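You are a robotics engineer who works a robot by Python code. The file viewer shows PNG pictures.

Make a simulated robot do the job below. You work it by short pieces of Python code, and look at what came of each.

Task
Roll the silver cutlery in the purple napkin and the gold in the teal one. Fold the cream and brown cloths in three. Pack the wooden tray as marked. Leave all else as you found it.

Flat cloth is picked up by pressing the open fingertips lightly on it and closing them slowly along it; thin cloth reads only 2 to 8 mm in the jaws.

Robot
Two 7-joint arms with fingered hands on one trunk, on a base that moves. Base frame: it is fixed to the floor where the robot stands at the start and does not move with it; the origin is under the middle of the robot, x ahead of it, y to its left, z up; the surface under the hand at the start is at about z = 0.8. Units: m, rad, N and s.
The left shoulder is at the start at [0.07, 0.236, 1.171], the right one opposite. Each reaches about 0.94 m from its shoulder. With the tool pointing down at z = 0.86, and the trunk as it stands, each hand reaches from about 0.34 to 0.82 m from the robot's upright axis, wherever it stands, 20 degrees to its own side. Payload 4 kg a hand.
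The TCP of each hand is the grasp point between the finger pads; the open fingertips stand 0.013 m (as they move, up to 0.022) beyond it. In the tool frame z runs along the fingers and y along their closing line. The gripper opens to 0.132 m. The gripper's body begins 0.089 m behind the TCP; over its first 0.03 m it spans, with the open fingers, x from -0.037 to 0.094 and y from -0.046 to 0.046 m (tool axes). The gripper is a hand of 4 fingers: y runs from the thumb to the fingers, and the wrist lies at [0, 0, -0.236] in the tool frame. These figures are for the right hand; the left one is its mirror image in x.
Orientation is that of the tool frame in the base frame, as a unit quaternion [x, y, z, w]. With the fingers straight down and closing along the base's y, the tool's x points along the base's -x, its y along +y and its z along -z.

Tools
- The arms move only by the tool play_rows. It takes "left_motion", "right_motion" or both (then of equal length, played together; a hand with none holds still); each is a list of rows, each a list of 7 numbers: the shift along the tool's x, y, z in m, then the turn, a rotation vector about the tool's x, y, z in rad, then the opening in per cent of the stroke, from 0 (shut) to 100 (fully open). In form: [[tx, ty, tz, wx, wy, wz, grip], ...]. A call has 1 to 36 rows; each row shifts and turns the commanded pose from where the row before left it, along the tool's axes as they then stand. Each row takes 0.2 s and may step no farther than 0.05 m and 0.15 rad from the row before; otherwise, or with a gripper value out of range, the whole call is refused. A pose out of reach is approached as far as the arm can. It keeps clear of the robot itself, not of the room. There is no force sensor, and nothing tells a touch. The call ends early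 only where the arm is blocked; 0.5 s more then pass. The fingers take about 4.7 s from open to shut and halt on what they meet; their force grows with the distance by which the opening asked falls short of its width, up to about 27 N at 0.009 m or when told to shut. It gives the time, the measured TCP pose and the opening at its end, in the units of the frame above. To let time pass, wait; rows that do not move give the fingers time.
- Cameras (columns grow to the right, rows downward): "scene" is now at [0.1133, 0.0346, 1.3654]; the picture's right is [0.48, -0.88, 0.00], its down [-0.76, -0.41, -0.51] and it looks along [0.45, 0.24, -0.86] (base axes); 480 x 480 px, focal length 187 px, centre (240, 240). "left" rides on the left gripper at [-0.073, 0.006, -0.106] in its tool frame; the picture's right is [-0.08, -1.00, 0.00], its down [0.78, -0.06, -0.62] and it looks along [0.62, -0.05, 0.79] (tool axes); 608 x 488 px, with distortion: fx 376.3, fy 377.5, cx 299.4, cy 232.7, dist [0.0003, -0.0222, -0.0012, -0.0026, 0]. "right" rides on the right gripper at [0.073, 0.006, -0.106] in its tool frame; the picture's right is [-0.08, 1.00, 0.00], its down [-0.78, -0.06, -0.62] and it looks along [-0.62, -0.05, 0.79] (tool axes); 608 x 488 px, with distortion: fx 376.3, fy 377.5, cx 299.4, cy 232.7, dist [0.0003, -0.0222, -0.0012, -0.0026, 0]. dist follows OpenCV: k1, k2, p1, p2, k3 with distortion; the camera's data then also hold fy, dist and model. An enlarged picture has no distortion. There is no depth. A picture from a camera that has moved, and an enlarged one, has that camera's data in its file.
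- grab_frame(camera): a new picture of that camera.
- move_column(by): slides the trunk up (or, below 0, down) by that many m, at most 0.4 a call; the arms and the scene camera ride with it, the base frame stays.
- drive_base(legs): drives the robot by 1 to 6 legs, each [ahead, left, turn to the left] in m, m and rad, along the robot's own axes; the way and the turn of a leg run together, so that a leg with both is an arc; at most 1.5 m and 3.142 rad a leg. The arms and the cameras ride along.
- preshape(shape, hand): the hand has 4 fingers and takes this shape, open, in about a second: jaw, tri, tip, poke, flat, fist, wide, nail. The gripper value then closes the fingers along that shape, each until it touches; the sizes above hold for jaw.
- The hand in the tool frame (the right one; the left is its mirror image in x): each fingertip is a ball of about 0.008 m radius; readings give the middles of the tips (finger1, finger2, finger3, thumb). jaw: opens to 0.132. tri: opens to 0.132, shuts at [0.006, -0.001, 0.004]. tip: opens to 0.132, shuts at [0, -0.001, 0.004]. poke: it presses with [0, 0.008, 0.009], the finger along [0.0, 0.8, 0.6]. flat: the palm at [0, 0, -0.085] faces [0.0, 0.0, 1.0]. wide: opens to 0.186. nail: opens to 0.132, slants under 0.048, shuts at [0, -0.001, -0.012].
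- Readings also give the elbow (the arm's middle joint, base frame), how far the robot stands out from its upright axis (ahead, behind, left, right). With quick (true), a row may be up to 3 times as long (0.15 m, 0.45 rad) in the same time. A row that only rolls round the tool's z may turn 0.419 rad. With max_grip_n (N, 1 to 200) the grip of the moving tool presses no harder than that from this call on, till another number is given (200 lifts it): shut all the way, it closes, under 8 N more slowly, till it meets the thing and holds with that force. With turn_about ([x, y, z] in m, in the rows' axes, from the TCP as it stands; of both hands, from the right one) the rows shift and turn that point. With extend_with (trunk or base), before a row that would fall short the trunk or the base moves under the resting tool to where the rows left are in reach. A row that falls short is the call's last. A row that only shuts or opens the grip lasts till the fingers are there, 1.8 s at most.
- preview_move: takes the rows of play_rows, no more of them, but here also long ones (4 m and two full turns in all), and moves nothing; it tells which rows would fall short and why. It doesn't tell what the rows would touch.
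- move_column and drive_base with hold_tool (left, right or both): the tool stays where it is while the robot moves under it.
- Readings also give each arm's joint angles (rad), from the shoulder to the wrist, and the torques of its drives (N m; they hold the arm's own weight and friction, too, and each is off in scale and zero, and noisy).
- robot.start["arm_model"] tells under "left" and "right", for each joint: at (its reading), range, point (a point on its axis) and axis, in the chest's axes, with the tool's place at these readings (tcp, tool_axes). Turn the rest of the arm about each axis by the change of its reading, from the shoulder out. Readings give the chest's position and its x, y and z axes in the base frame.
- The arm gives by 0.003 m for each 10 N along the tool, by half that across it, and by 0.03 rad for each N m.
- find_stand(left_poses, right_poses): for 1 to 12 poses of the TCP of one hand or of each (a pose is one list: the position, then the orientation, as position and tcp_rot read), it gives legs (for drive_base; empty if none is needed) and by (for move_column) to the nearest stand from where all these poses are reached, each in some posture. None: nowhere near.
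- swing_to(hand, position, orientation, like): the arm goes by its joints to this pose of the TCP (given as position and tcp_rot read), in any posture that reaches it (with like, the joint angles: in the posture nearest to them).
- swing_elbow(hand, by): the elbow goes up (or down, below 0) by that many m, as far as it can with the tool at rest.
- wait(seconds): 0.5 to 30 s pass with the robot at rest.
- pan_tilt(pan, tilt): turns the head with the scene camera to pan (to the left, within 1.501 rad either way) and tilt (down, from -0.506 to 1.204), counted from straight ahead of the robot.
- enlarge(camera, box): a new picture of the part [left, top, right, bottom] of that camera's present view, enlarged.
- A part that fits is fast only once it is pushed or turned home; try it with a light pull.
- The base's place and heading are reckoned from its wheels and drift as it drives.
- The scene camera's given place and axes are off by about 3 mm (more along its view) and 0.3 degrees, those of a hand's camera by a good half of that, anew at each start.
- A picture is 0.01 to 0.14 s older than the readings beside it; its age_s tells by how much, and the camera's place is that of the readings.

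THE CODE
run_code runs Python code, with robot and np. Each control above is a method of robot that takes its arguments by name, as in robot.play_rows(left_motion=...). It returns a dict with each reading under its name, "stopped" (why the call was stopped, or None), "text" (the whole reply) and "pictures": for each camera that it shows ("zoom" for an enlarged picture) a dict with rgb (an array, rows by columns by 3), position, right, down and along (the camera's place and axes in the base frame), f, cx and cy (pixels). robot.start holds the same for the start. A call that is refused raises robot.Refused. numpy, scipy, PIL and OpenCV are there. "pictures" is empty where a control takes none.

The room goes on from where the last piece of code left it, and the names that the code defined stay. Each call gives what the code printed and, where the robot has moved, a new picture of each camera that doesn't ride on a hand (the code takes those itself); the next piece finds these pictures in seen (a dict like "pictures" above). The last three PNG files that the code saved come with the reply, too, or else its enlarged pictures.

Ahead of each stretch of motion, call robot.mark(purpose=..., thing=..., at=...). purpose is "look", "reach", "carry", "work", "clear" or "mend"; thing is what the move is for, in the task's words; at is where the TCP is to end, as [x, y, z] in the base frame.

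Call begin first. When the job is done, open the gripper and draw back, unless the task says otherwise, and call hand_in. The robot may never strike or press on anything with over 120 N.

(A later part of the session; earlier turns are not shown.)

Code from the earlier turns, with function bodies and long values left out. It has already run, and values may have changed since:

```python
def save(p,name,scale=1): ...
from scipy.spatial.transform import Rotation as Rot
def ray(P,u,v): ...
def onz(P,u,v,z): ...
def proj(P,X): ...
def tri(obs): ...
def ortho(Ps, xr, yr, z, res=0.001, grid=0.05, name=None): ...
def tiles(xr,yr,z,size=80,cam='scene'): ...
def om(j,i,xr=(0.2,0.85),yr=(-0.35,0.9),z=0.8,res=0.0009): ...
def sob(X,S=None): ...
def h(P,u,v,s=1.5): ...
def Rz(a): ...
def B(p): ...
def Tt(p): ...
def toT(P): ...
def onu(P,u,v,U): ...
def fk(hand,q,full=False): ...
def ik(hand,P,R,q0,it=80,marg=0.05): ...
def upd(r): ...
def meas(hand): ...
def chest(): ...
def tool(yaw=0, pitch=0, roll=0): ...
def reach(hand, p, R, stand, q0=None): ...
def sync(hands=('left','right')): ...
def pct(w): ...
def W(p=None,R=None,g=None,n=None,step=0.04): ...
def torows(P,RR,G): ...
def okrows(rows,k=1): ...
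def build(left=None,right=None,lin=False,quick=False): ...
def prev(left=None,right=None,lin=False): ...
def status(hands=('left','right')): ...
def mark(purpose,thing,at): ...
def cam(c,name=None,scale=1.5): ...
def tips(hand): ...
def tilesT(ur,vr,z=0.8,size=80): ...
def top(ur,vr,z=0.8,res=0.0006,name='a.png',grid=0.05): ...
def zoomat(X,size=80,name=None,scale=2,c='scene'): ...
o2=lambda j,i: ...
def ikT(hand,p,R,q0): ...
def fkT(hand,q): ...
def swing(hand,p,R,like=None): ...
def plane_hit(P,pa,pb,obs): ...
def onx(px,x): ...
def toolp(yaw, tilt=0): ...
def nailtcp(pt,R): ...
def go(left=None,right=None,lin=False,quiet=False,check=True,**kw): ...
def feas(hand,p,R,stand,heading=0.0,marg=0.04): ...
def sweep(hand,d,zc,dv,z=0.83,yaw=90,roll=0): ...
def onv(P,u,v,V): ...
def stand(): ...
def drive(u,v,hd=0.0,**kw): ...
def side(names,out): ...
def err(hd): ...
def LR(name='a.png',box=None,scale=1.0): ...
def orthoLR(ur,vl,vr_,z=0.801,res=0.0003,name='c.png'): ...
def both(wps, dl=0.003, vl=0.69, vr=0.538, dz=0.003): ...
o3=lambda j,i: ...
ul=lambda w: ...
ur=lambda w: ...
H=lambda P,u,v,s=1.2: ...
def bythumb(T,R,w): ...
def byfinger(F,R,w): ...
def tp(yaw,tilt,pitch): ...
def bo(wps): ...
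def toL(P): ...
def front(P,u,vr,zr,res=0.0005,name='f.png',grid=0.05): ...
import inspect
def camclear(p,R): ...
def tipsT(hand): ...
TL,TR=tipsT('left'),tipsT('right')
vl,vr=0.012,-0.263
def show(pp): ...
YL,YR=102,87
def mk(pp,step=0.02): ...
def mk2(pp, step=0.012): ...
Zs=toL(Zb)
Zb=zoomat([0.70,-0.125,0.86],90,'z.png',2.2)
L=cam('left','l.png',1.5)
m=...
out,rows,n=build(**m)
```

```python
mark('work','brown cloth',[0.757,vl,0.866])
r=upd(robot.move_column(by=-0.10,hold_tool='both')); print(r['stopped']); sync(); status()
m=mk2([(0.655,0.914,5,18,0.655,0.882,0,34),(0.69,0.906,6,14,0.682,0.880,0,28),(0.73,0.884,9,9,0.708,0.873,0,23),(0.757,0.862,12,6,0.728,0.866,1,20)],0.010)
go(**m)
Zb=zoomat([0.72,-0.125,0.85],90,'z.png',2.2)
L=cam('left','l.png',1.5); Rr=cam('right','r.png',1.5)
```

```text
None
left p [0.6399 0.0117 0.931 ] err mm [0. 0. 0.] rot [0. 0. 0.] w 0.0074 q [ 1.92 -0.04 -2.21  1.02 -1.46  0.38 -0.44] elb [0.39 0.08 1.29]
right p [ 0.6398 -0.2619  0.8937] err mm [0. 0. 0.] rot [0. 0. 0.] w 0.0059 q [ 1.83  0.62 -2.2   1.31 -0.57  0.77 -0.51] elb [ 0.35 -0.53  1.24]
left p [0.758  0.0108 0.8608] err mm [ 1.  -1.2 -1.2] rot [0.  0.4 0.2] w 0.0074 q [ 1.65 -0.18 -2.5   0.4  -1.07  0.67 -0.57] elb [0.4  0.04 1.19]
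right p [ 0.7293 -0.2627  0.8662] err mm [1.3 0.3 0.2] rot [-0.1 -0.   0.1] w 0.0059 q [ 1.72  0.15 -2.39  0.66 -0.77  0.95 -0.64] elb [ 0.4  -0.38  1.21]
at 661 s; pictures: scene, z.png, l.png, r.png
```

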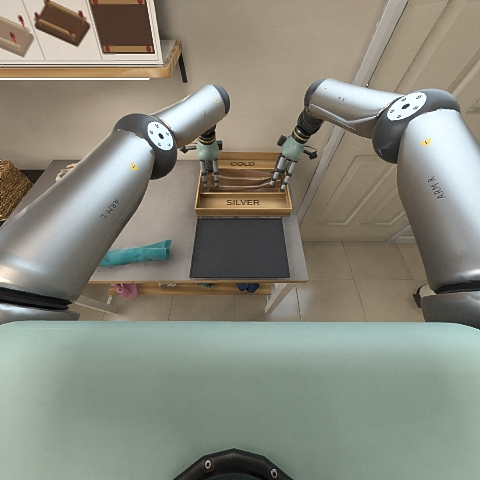

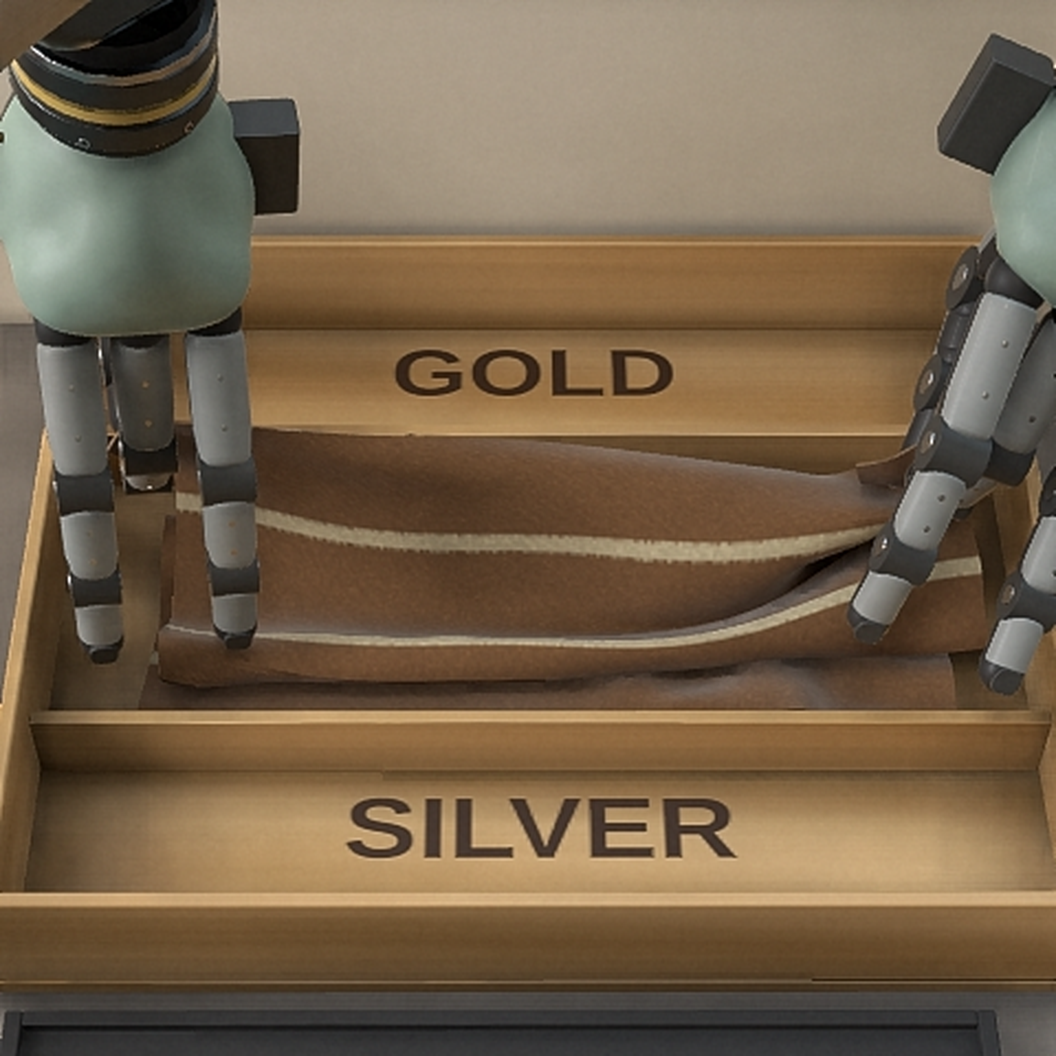

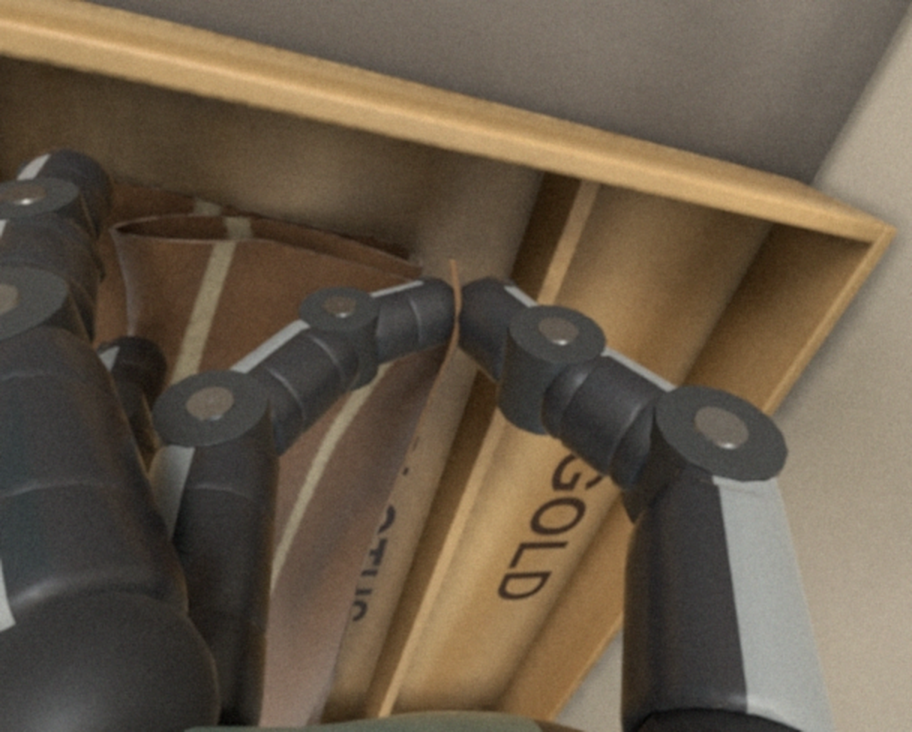

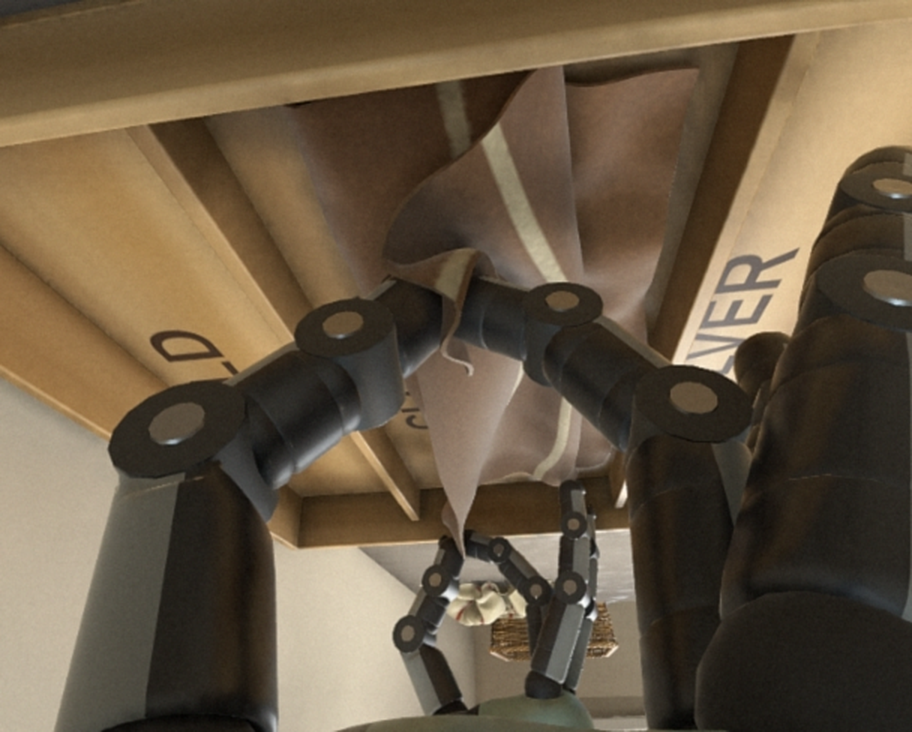

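```python
Zs=toL(Zb)
print('fold2 L',tri([h(L,115,228,1.5),h(Zs,160,660,2.2)]))
print('s4 L',tri([h(L,225,241,1.5),h(Zs,168,628,2.2)]))
print('s4 R',tri([h(Rr,490,135,1.5),h(Zb,980,566,2.2)]))
print('fold2 R',tri([h(Rr,560,68,1.5),h(Zb,983,640,2.2)]))
print('R cam: edge corner',onz(Rr,697/1.5,70/1.5,0.814),'fold1',onz(Rr,290/1.5,105/1.5,0.818),'div foot',onz(Rr,740/1.5,42/1.5,0.81),'div2 foot',onz(Rr,205/1.5,118/1.5,0.81))
print('fold2 line',[onz(Zs,x/2.2,y/2.2,0.822)[:2].round(3).tolist() for x,y in [(200,683),(450,680),(650,672),(800,657),(950,650)]])
Zr=toT(robot.enlarge(camera='right',box=[180,20,480,280])['pictures']['zoom']); save(Zr,'a.png',1.7)
Z4=zoomat([0.72,-0.24,0.84],45,'z.png',2)
```

```text
fold2 L (array([6.85481692e-01, 7.51776331e-04, 8.27890864e-01]), [0.003559882685488631, 0.0035598826854886757])
s4 L (array([ 7.09167797e-01, -3.46765349e-04,  8.21006993e-01]), [0.0023567758736429936, 0.0023567758736429906])
s4 R (array([ 0.71730364, -0.28467743,  0.8360863 ]), [0.0015645821701779916, 0.001564582170177999])
fold2 R (array([ 0.69967471, -0.28711225,  0.81855351]), [0.0013408100057600311, 0.0013408100057599836])
R cam: edge corner [ 0.66527469 -0.28040954  0.814     ] fold1 [ 0.76314942 -0.28765857  0.818     ] div foot [ 0.65490762 -0.28369638  0.81      ] div2 foot [ 0.78918559 -0.28207078  0.81      ]
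fold2 line [[0.683, -0.016], [0.684, -0.104], [0.688, -0.174], [0.696, -0.227], [0.699, -0.281]]
at 661 s; pictures: a.png, z.png
```

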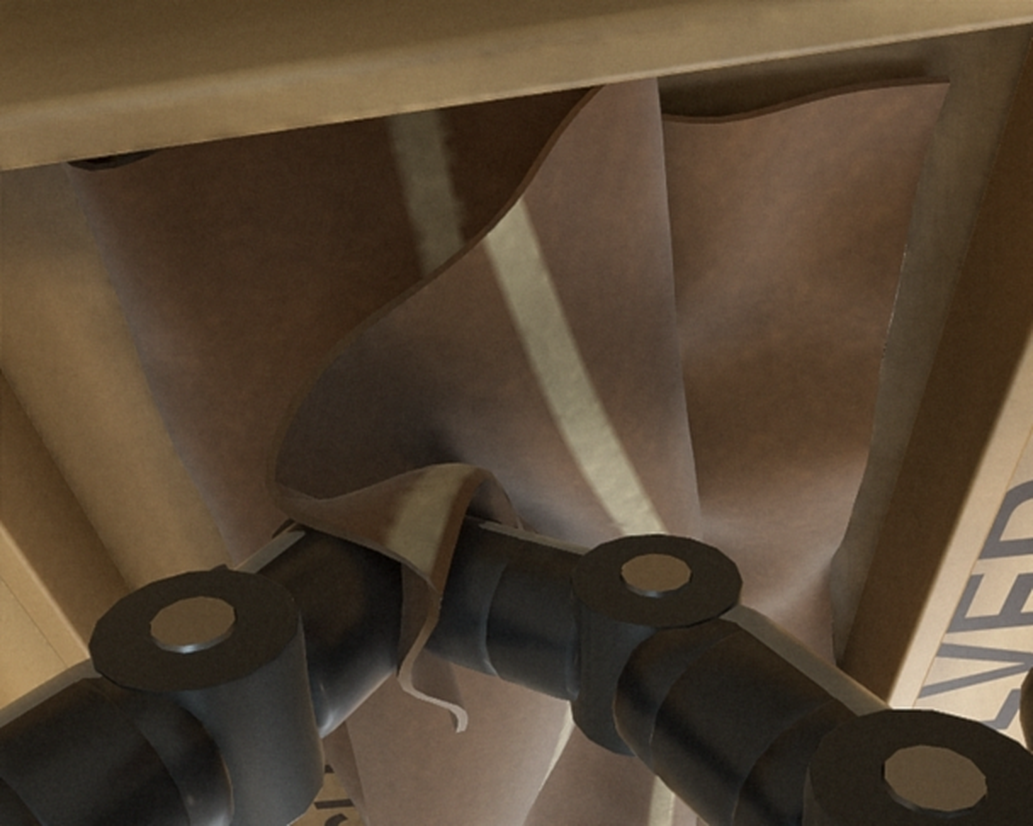

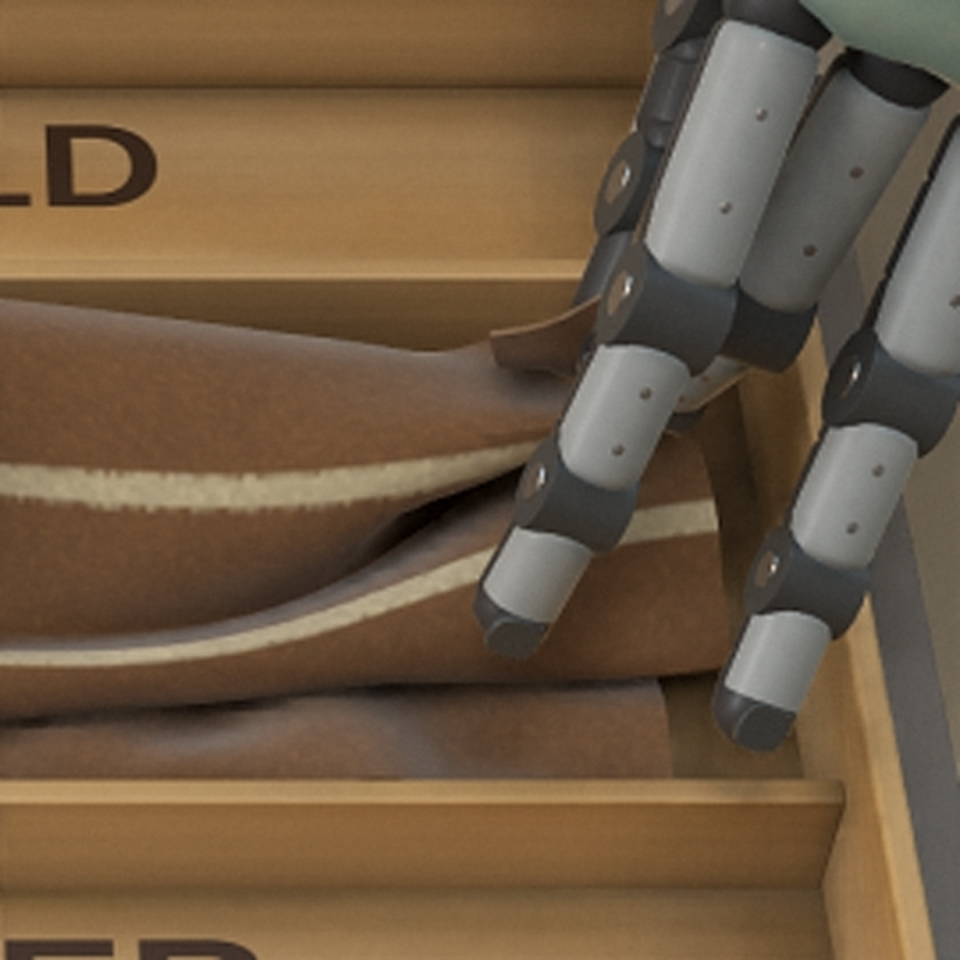

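```python
def spin(R,a): return R@Rot.from_euler('z',a,degrees=True).as_matrix()
lw=[W([0.705,vl,0.897],tool(YL,5,12),None,4),W([0.645,vl,0.918],tool(YL,0,18),None,5),W([0.655,vl,0.902],tool(YL,-3,16),None,3),W([0.683,vl,0.882],tool(YL,-4,12),None,3),W([0.716,vl,0.858],tool(YL,-4,8),None,4)]
rw=[W([0.69,vr,0.885],tool(YR,0,35),None,4),W([0.643,vr,0.893],tool(YR,0,52),None,5),W([0.652,vr,0.882],spin(tool(YR,0,52),8),None,3),W([0.675,vr,0.877],spin(tool(YR,0,52),22),None,3),W([0.700,vr,0.872],spin(tool(YR,0,52),35),None,4)]
out,rows,n=build(lw,rw)
for (p,R),(p2,R2) in list(zip(zip(*out['left'][:2]),zip(*out['right'][:2])))[::2]: print((p+TL@R.T)[[0,2]].round(3).tolist(),(p2+TR@R2.T)[[0,2]].round(3).tolist())
r=prev(lw,rw)
```

```text
[[0.678, 0.02, 0.842], [0.688, -0.025, 0.839]] [[0.64, -0.281, 0.858], [0.652, -0.236, 0.87]]
[[0.651, 0.02, 0.867], [0.66, -0.025, 0.861]] [[0.621, -0.28, 0.868], [0.633, -0.237, 0.886]]
[[0.625, 0.02, 0.887], [0.634, -0.025, 0.879]] [[0.602, -0.279, 0.874], [0.614, -0.239, 0.897]]
[[0.594, 0.02, 0.902], [0.604, -0.024, 0.891]] [[0.579, -0.277, 0.876], [0.59, -0.24, 0.905]]
[[0.568, 0.019, 0.913], [0.578, -0.024, 0.9]] [[0.558, -0.276, 0.878], [0.57, -0.242, 0.91]]
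[[0.565, 0.019, 0.914], [0.575, -0.025, 0.901]] [[0.555, -0.272, 0.878], [0.57, -0.241, 0.912]]
[[0.574, 0.018, 0.904], [0.583, -0.026, 0.891]] [[0.562, -0.267, 0.876], [0.58, -0.237, 0.909]]
[[0.592, 0.018, 0.891], [0.601, -0.027, 0.88]] [[0.577, -0.258, 0.884], [0.602, -0.23, 0.914]]
[[0.61, 0.018, 0.878], [0.62, -0.027, 0.869]] [[0.594, -0.251, 0.891], [0.624, -0.225, 0.918]]
[[0.627, 0.018, 0.866], [0.636, -0.027, 0.858]] [[0.609, -0.244, 0.896], [0.644, -0.221, 0.921]]
preview 19 rows: left hand would fall short: row 13, 14, 15, 16, 17, 18, 19 (row 13: joint 3, 5 at its end (1 is at the shoulder); short by 0.007 m and 0.017 rad; another posture of the arm reaches the last pose; with extend_with the robot looks for a place from which the rows are in reach)
left fingertips at the last pose, as now bent (base frame): [[0.628, 0.094, 0.86], [0.704, 0.097, 0.856], [0.643, 0.051, 0.853], [0.718, 0.102, 0.856]]
right fingertips at the last pose, as now bent (base frame): [[0.642, -0.165, 0.899], [0.722, -0.174, 0.873], [0.675, -0.139, 0.921], [0.734, -0.178, 0.866]]
at 661 s; pictures: scene
```

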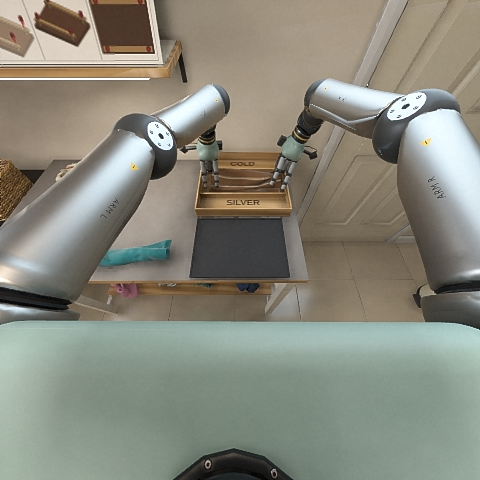

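```python
lw=[W([0.705,vl,0.897],tool(YL,7,10),None,4),W([0.645,vl,0.918],tool(YL,3,14),None,5),W([0.655,vl,0.902],tool(YL,3,12),None,3),W([0.683,vl,0.883],tool(YL,3,8),None,3),W([0.72,vl,0.866],tool(YL,5,4),None,4)]
mark('mend','brown cloth',[0.72,vl,0.866])
go(lw,rw)
Zb=zoomat([0.72,-0.125,0.85],90,'z.png',2.2)
L=cam('left','l.png',1.5); Rr=cam('right','r.png',1.5)
```

```text
left p [0.7206 0.0133 0.8662] err mm [0.6 1.3 0.2] rot [-0.1  0.1  0.4] w 0.0074 q [ 1.7  -0.11 -2.39  0.52 -1.19  0.66 -0.63] elb [0.4  0.06 1.21]
right p [ 0.7006 -0.262   0.8714] err mm [ 0.6  1.  -0.6] rot [-0.2 -0.  -0.1] w 0.0059 q [ 1.52  0.45 -1.92  0.71 -0.75  1.07 -0.25] elb [ 0.38 -0.48  1.16]
at 666 s; pictures: scene, z.png, l.png, r.png
```

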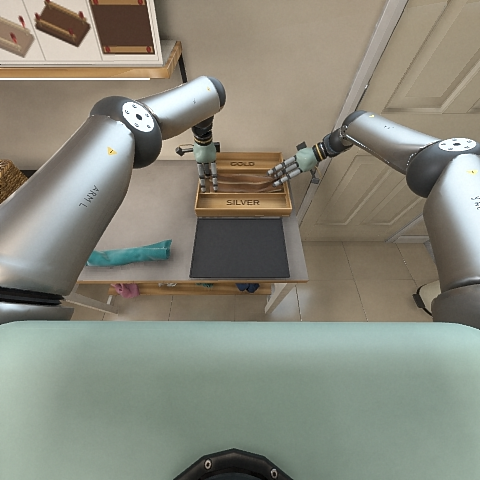

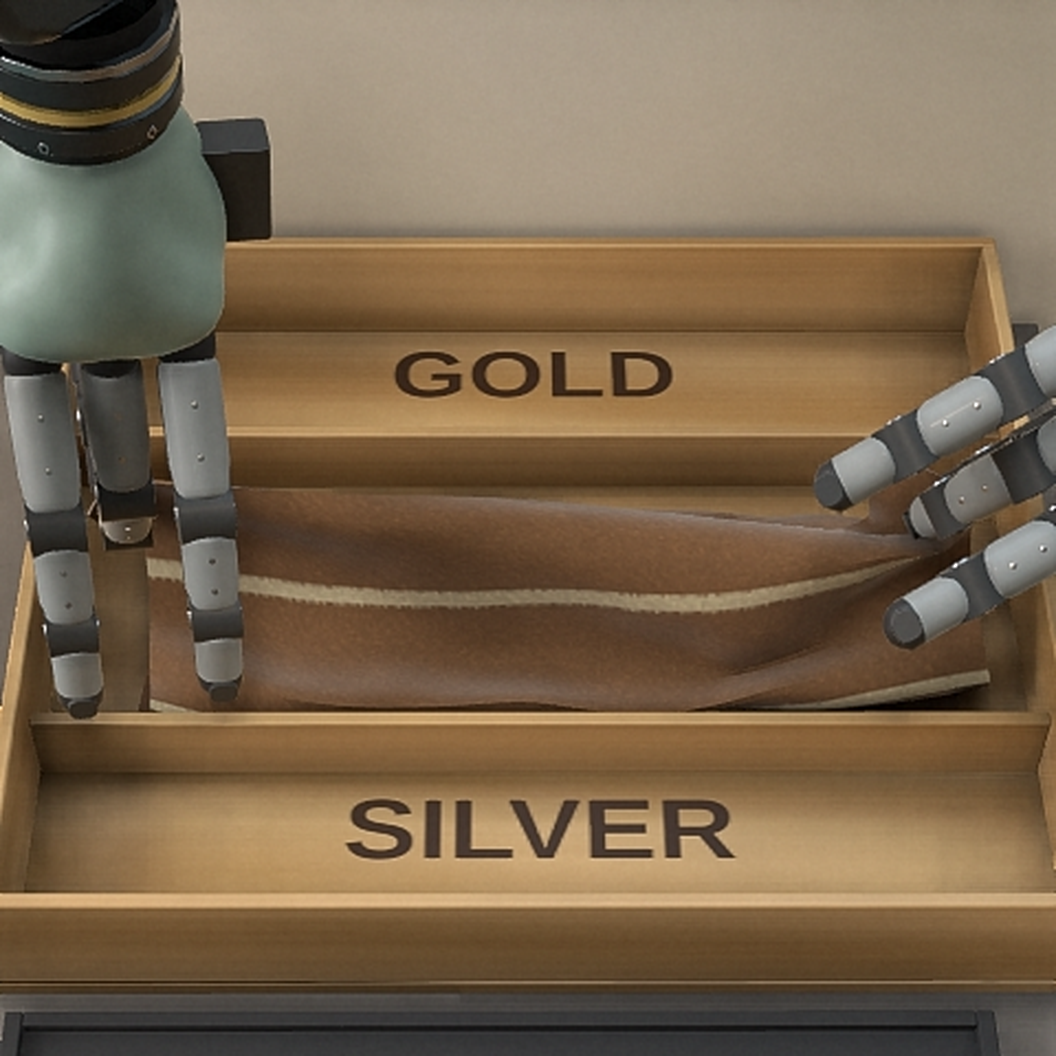

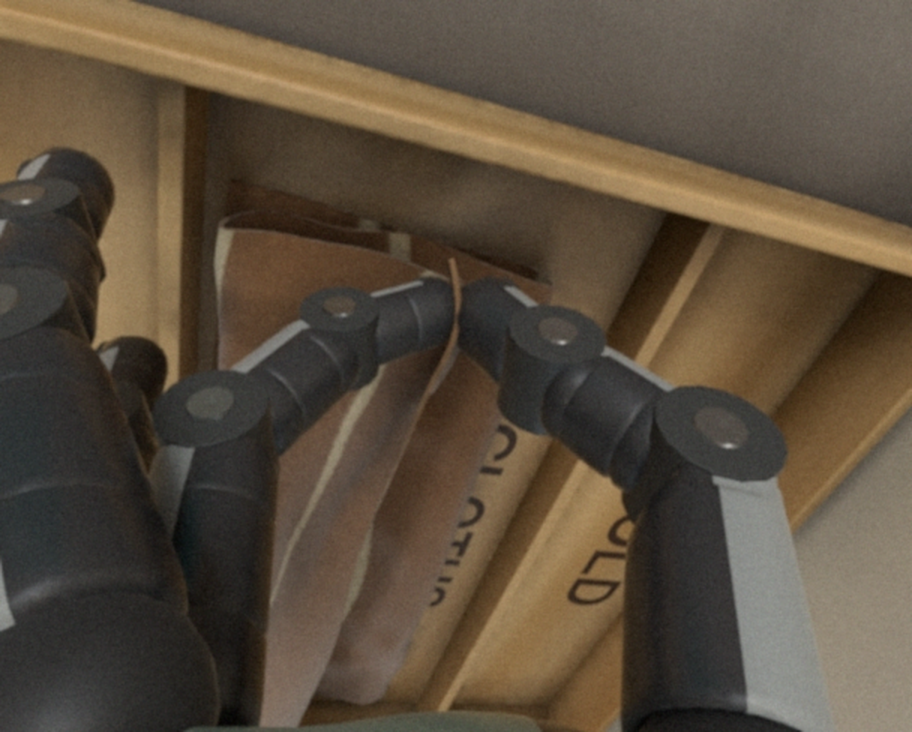

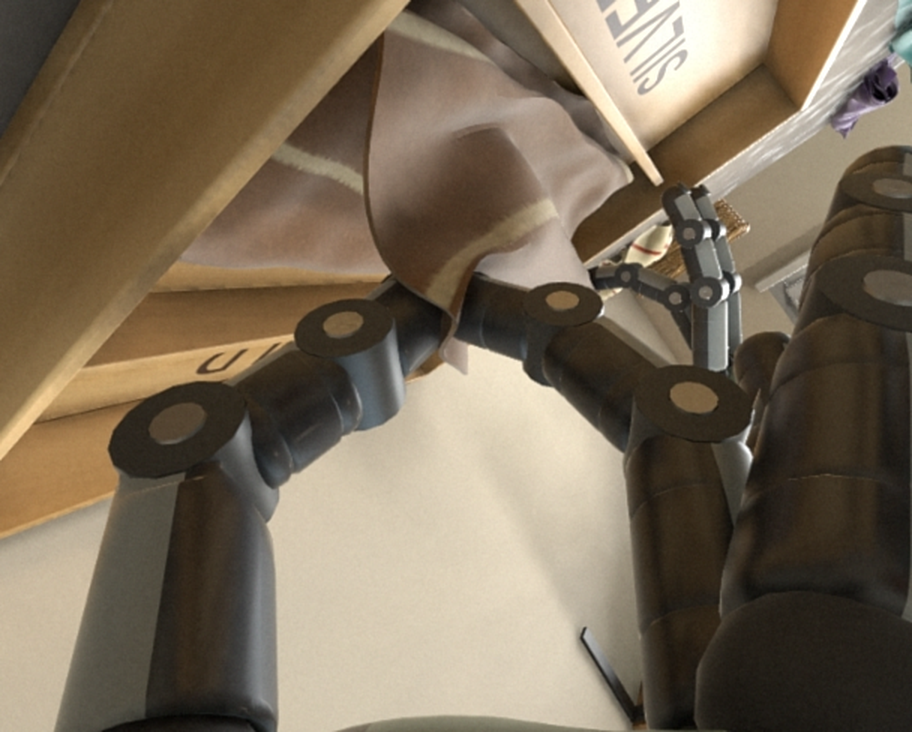

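```python
RR=spin(tool(YR,0,52),38); RR2=spin(tool(YR,6,52),40)
lw=[W([0.733,vl,0.867],tool(YL,7,3),0,3),W(None,None,pct(0.016),1),W(None,None,pct(0.018),2),W([0.755,vl,0.874],tool(YL,10,2),pct(0.026),4)]
rw=[W([0.711,vr,0.873],RR,0,3),W(None,None,pct(0.016),1),W(None,None,pct(0.018),2),W([0.737,vr,0.877],RR2,pct(0.026),4)]
mark('clear','brown cloth',[0.755,vl,0.874])
go(lw,rw,lin=True)
print(tipsT('left').round(3))
Zb=zoomat([0.72,-0.125,0.85],90,'z.png',2.2)
L=cam('left','l.png',1.5); Rr=cam('right','r.png',1.5)
```

```text
left p [0.7553 0.0135 0.8734] err mm [ 0.3  1.5 -0.6] rot [0.2 0.3 0.2] w 0.0264 q [ 1.67 -0.14 -2.48  0.39 -1.08  0.74 -0.6 ] elb [0.4  0.05 1.19]
right p [ 0.7379 -0.2623  0.8765] err mm [ 0.9  0.7 -0.5] rot [-0.2  0.2  0. ] w 0.0254 q [ 1.49  0.39 -1.88  0.57 -0.74  1.04 -0.16] elb [ 0.39 -0.45  1.15]
[[-0.023  0.102 -0.011]
 [ 0.     0.021  0.004]
 [ 0.023  0.103 -0.013]
 [ 0.001 -0.022  0.002]]
at 669 s; pictures: scene, z.png, l.png, r.png
```

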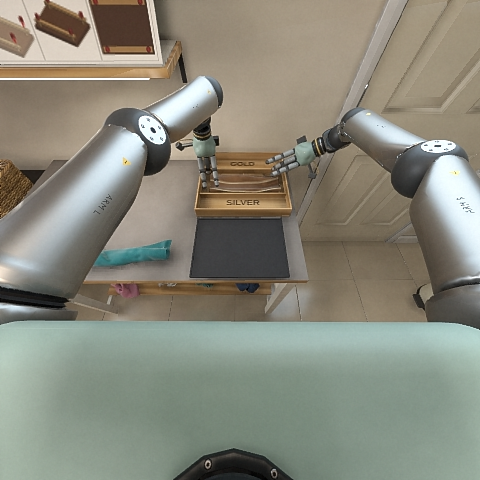

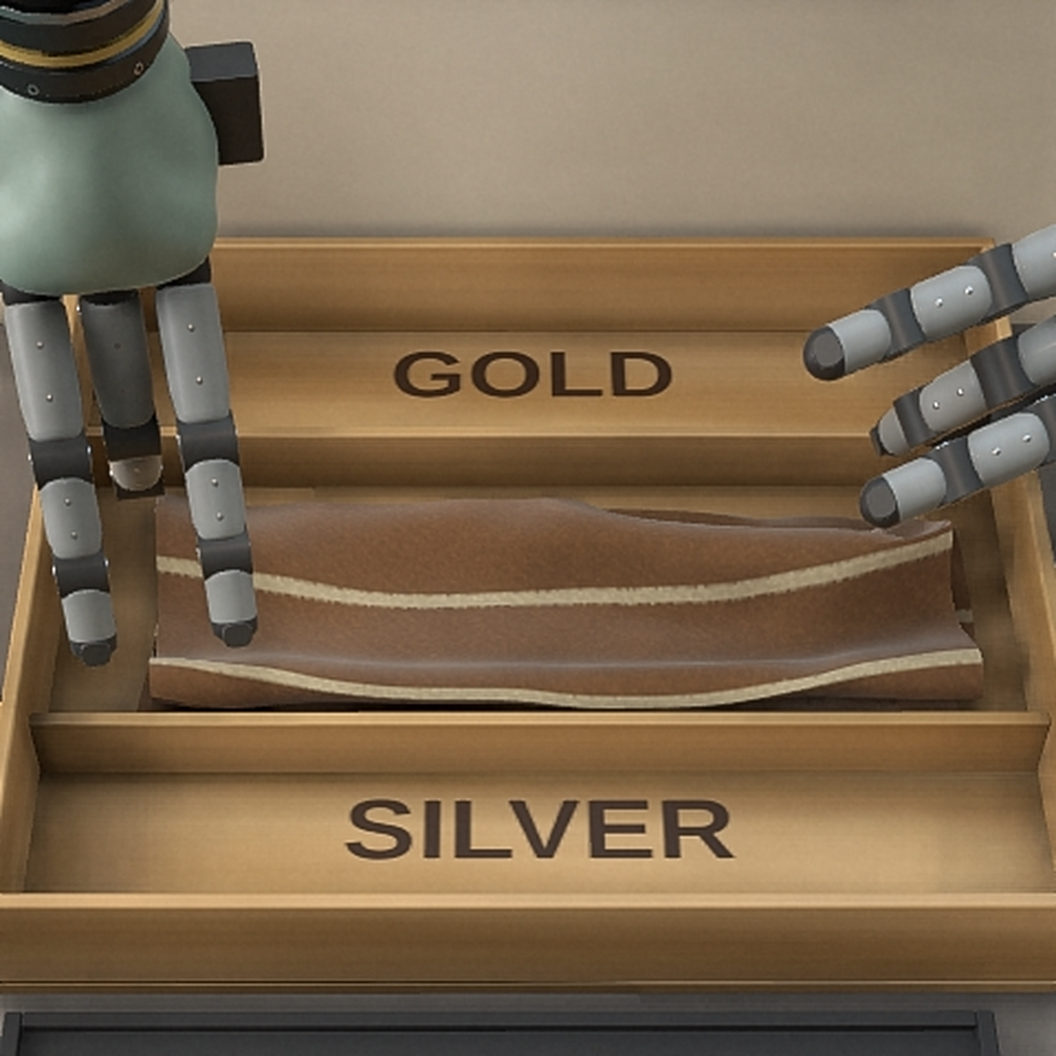

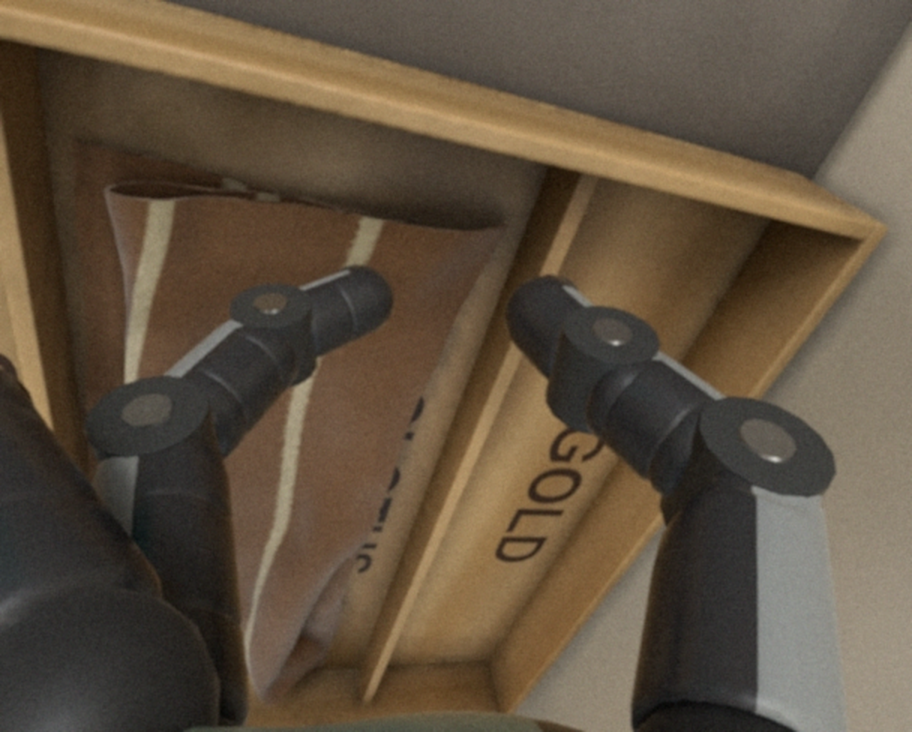

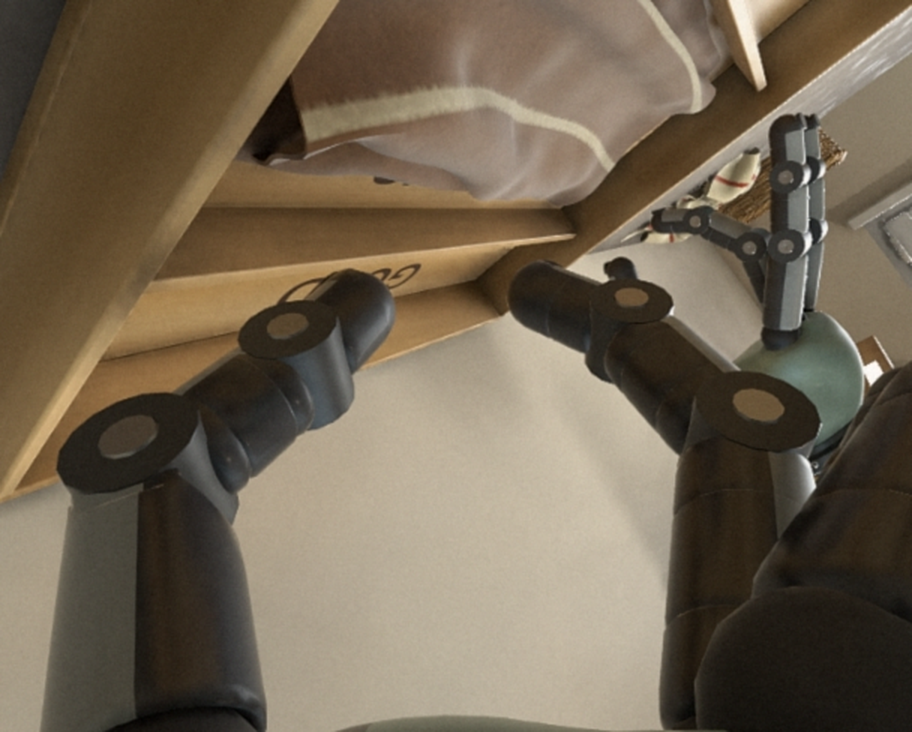

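```python
Zr=toT(robot.enlarge(camera='right',box=[140,20,340,170])['pictures']['zoom']); save(Zr,'a.png',1.6)
Zl=toT(robot.enlarge(camera='left',box=[140,330,300,480])['pictures']['zoom']); save(Zl,'b.png',1.5)
Z4=zoomat([0.74,-0.23,0.83],45,'z.png',2)
print('s5 R',tri([h(Rr,303,128,1.5),h(Zb,951,538,2.2)]))
print('s5 L',tri([h(L,372,219,1.5),h(toL(Zb),157,563,2.2)]))
print('s4 L',tri([h(L,162,199,1.5),h(toL(Zb),150,660,2.2)]))
print('corner L',tri([h(L,500,228,1.5),h(toL(Zb),157,499,2.2)]))
```

```text
s5 R (array([ 0.7357735, -0.2767561,  0.8306461]), [0.0030076656497999904, 0.0030076656497998854])
s5 L (array([0.74400315, 0.00626119, 0.82011828]), [0.002214738338959888, 0.002214738338959717])
s4 L (array([0.68794913, 0.00344452, 0.82697907]), [0.0023157541100660393, 0.00231575411006615])
corner L (array([0.78619586, 0.00984817, 0.81397253]), [0.001377856508888945, 0.001377856508888979])
at 669 s; pictures: a.png, b.png, z.png
```

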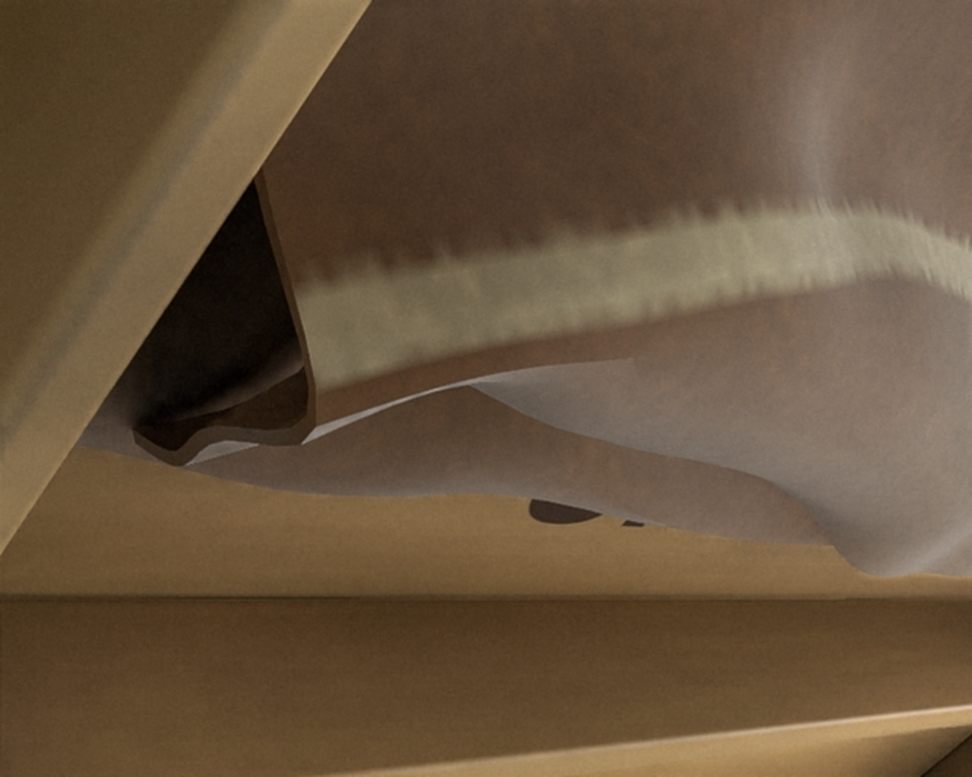

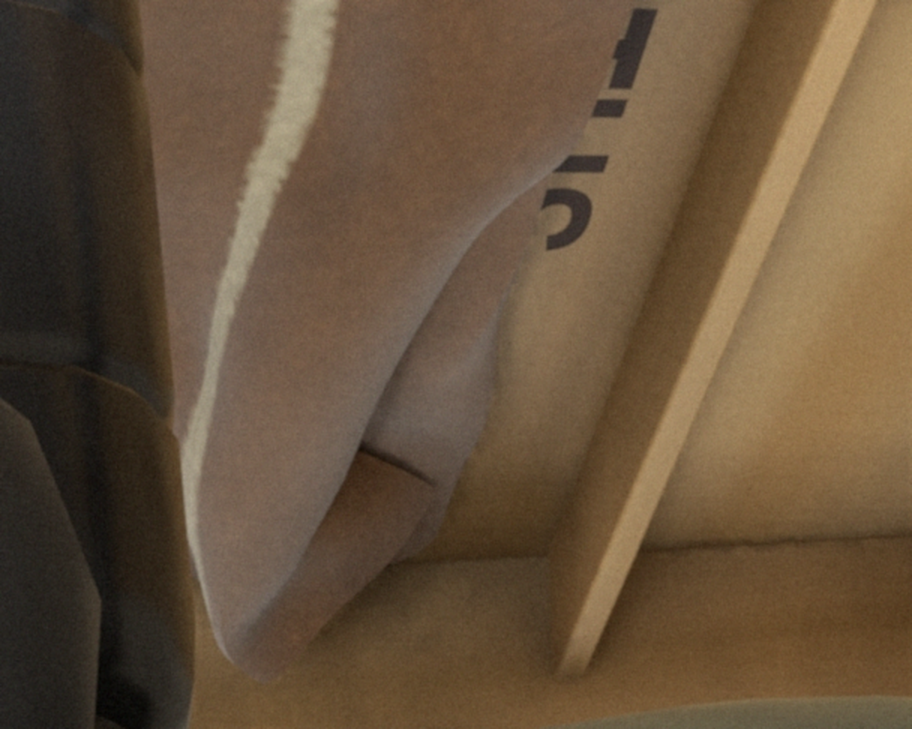

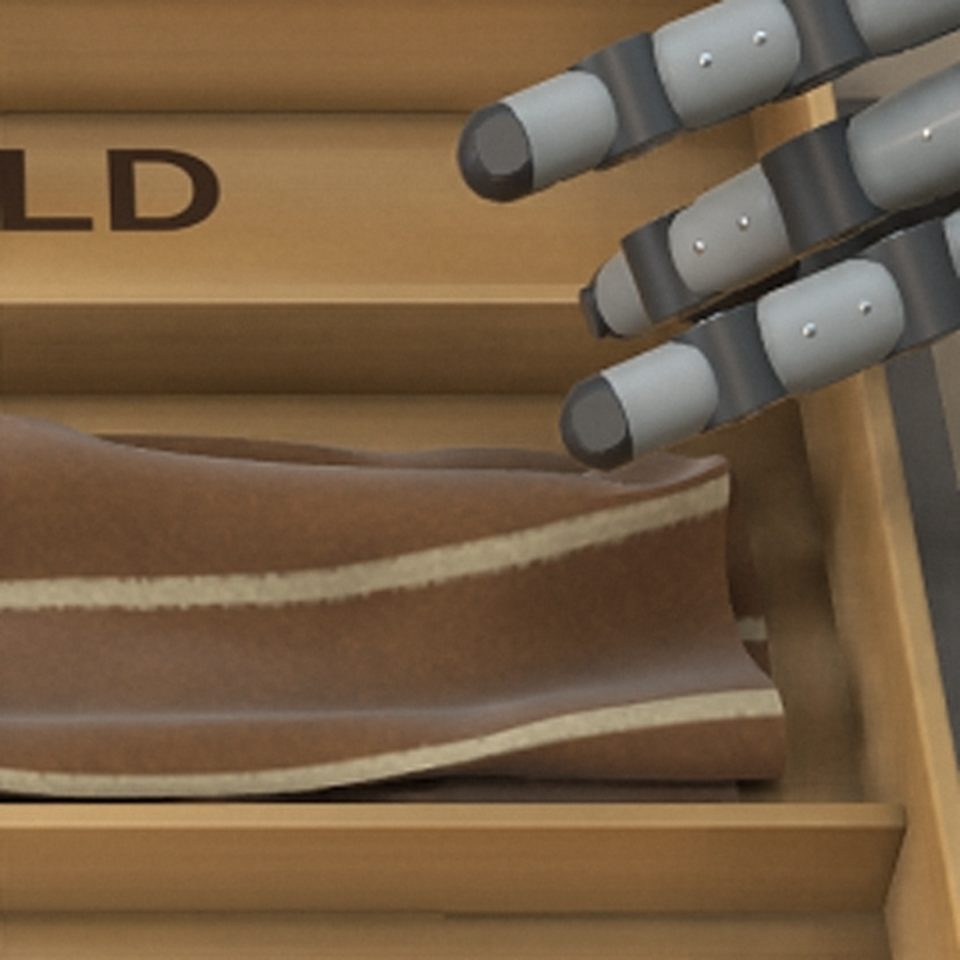

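```python
mark('clear','brown cloth',[0.56,0.03,0.96])
lw=[W([0.73,0.012,0.91],tool(98,12,2),pct(0.035),2),W([0.56,0.035,0.96],tool(60,10,0),pct(0.06),6)]
rw=[W([0.72,-0.265,0.915],spin(tool(YR,6,45),30),pct(0.035),2),W([0.56,-0.28,0.96],tool(120,10,0),pct(0.06),8)]
go(lw,rw)
Zb=zoomat([0.72,-0.125,0.83],90,'a.png',2.2)
mark('reach','cream cloth',[0.56,0.73,0.96])
drive(-0.01,0.58)
status()
Zc=zoomat([0.78,0.59,0.81],70,'z.png',2.4)
```

```text
left p [0.5601 0.0362 0.9602] err mm [0.1 1.2 0.2] rot [-0.2  0.6  0.1] w 0.0592 q [ 2.07  0.52 -2.    1.78 -1.25  0.22 -0.86] elb [0.34 0.27 1.32]
right p [ 0.5594 -0.2777  0.9598] err mm [-0.6  2.3 -0.2] rot [-0.1 -0.1 -0.2] w 0.0594 q [ 2.2   0.48 -2.2   1.82 -1.08  0.28 -0.8 ] elb [ 0.33 -0.49  1.36]
stand [-0.0062  0.5988 -0.0078]
left p [0.5663 0.747  0.961 ] err mm [0. 0. 0.] rot [0. 0. 0.] w 0.0592 q [ 2.07  0.52 -2.    1.78 -1.25  0.22 -0.86] elb [0.35 0.98 1.32]
right p [0.5631 0.4334 0.9598] err mm [0. 0. 0.] rot [0. 0. 0.] w 0.0594 q [ 2.2   0.48 -2.2   1.82 -1.08  0.28 -0.8 ] elb [0.33 0.22 1.36]
at 677 s; pictures: scene, a.png, z.png
```

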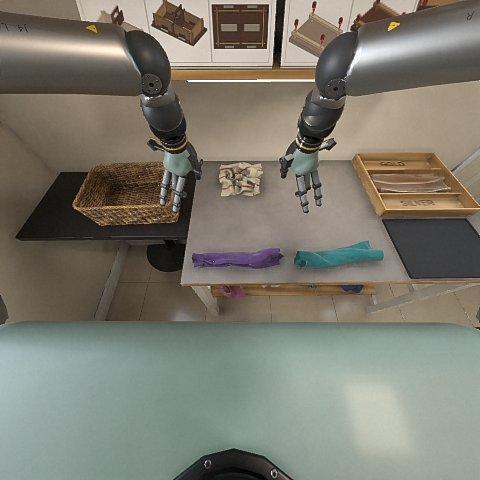

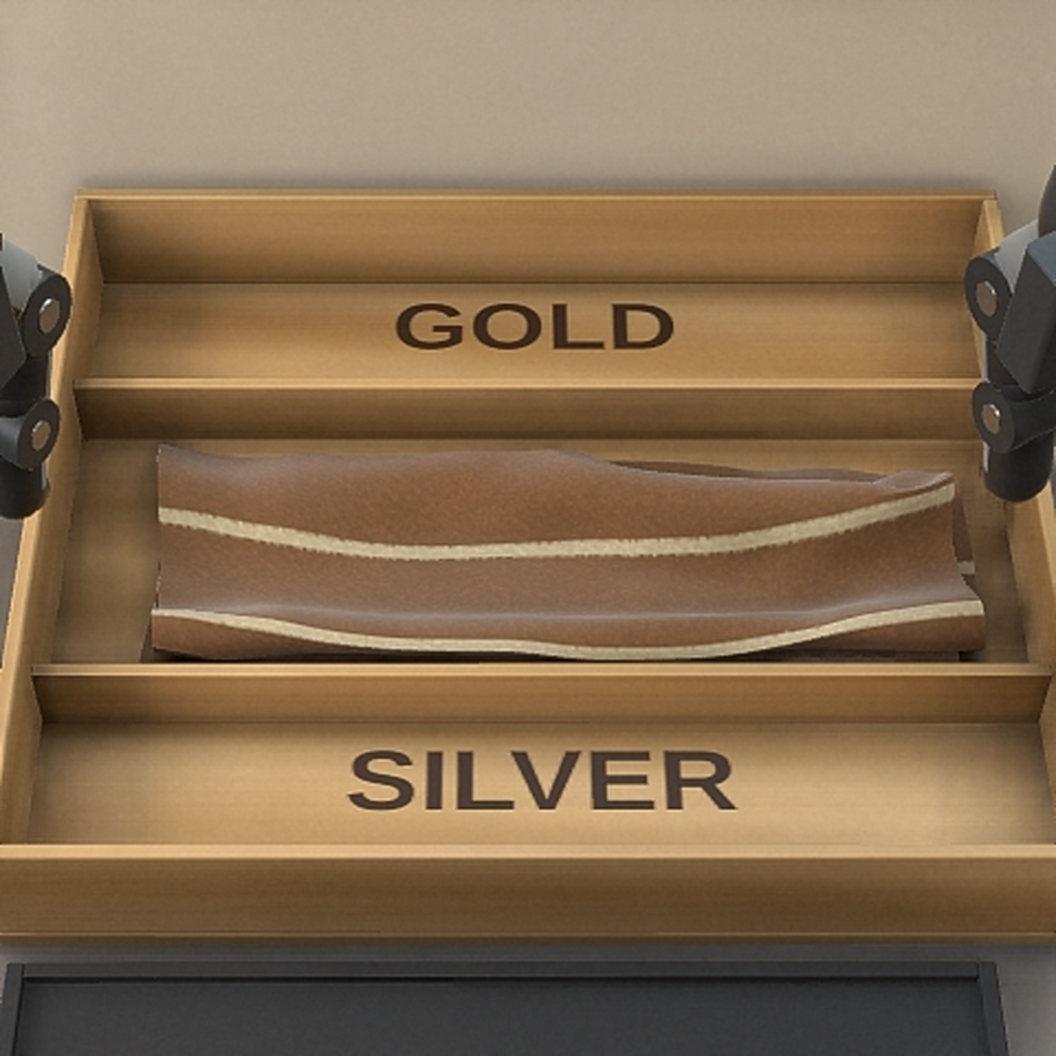

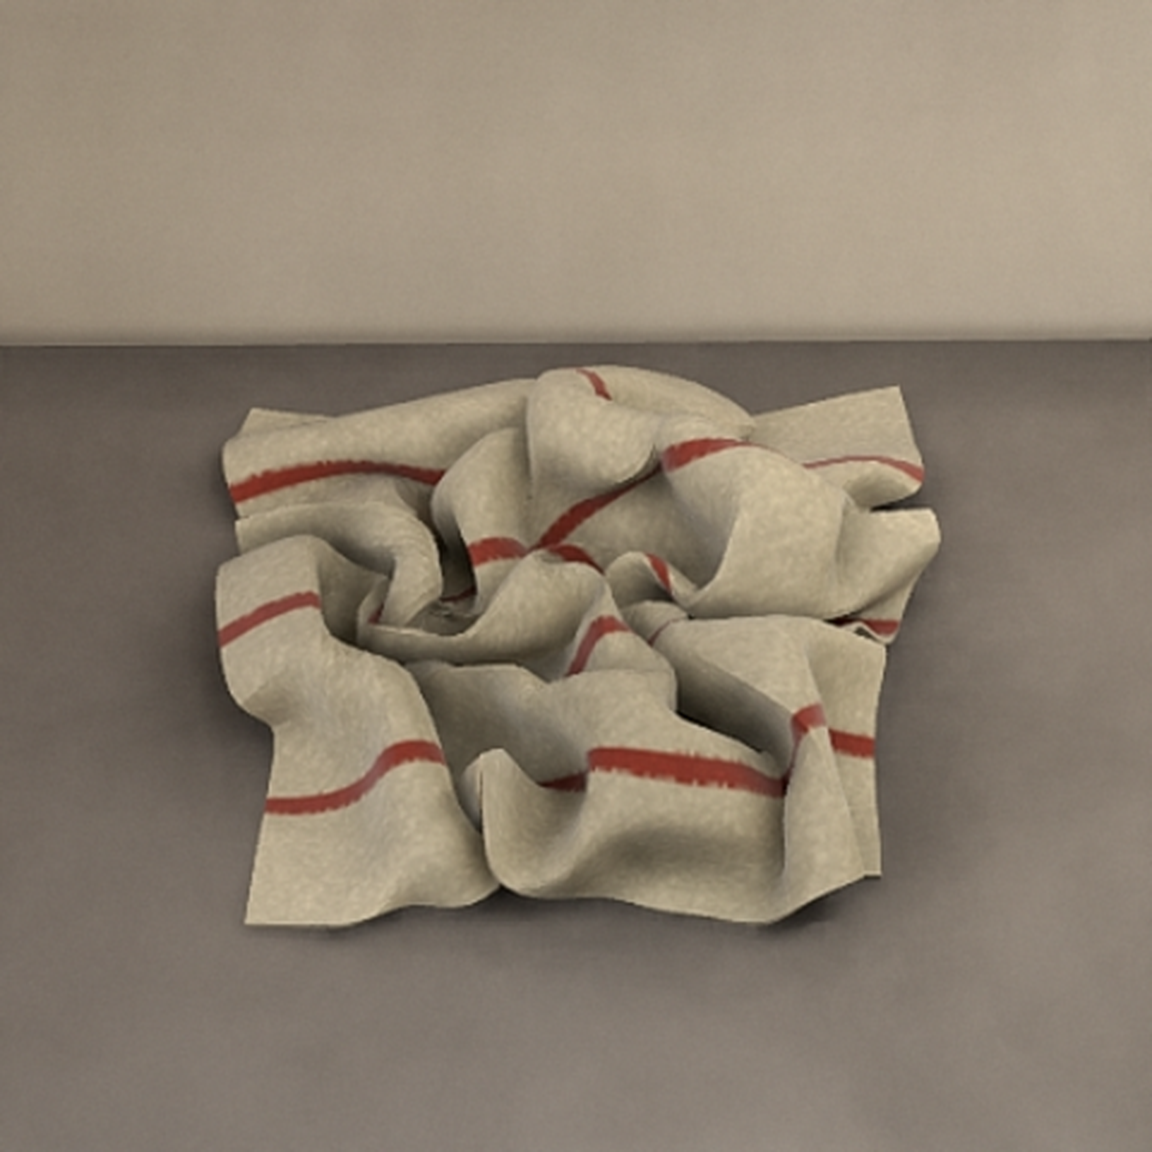

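```python
for nm,x,y in [('NL',246,922),('NR',880,875),('FL',252,409),('FR',899,387),('s1L',267,806),('s1R',873,747)]: print(nm,onz(Zc,x/2.4,y/2.4,0.802).round(4))
ZA=zoomat([0.70,0.635,0.805],32,'a.png',2); ZB=zoomat([0.70,0.53,0.805],32,'b.png',2)
ortho([Zc],(0.65,0.80),(0.48,0.70),0.802,0.0002,0.02,'z.png')
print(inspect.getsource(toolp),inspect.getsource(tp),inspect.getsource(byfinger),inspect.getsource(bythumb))
```

```text
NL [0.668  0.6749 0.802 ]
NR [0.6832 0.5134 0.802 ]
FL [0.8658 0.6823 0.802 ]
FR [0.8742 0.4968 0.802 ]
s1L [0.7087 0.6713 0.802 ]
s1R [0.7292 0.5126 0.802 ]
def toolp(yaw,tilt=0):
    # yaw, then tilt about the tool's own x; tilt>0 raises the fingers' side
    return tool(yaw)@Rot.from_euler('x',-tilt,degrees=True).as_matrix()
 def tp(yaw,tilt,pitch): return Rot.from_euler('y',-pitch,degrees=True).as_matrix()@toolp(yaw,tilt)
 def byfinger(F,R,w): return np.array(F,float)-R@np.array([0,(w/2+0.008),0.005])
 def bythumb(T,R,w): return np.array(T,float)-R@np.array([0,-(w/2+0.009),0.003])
at 677 s; pictures: a.png, b.png, z.png
```

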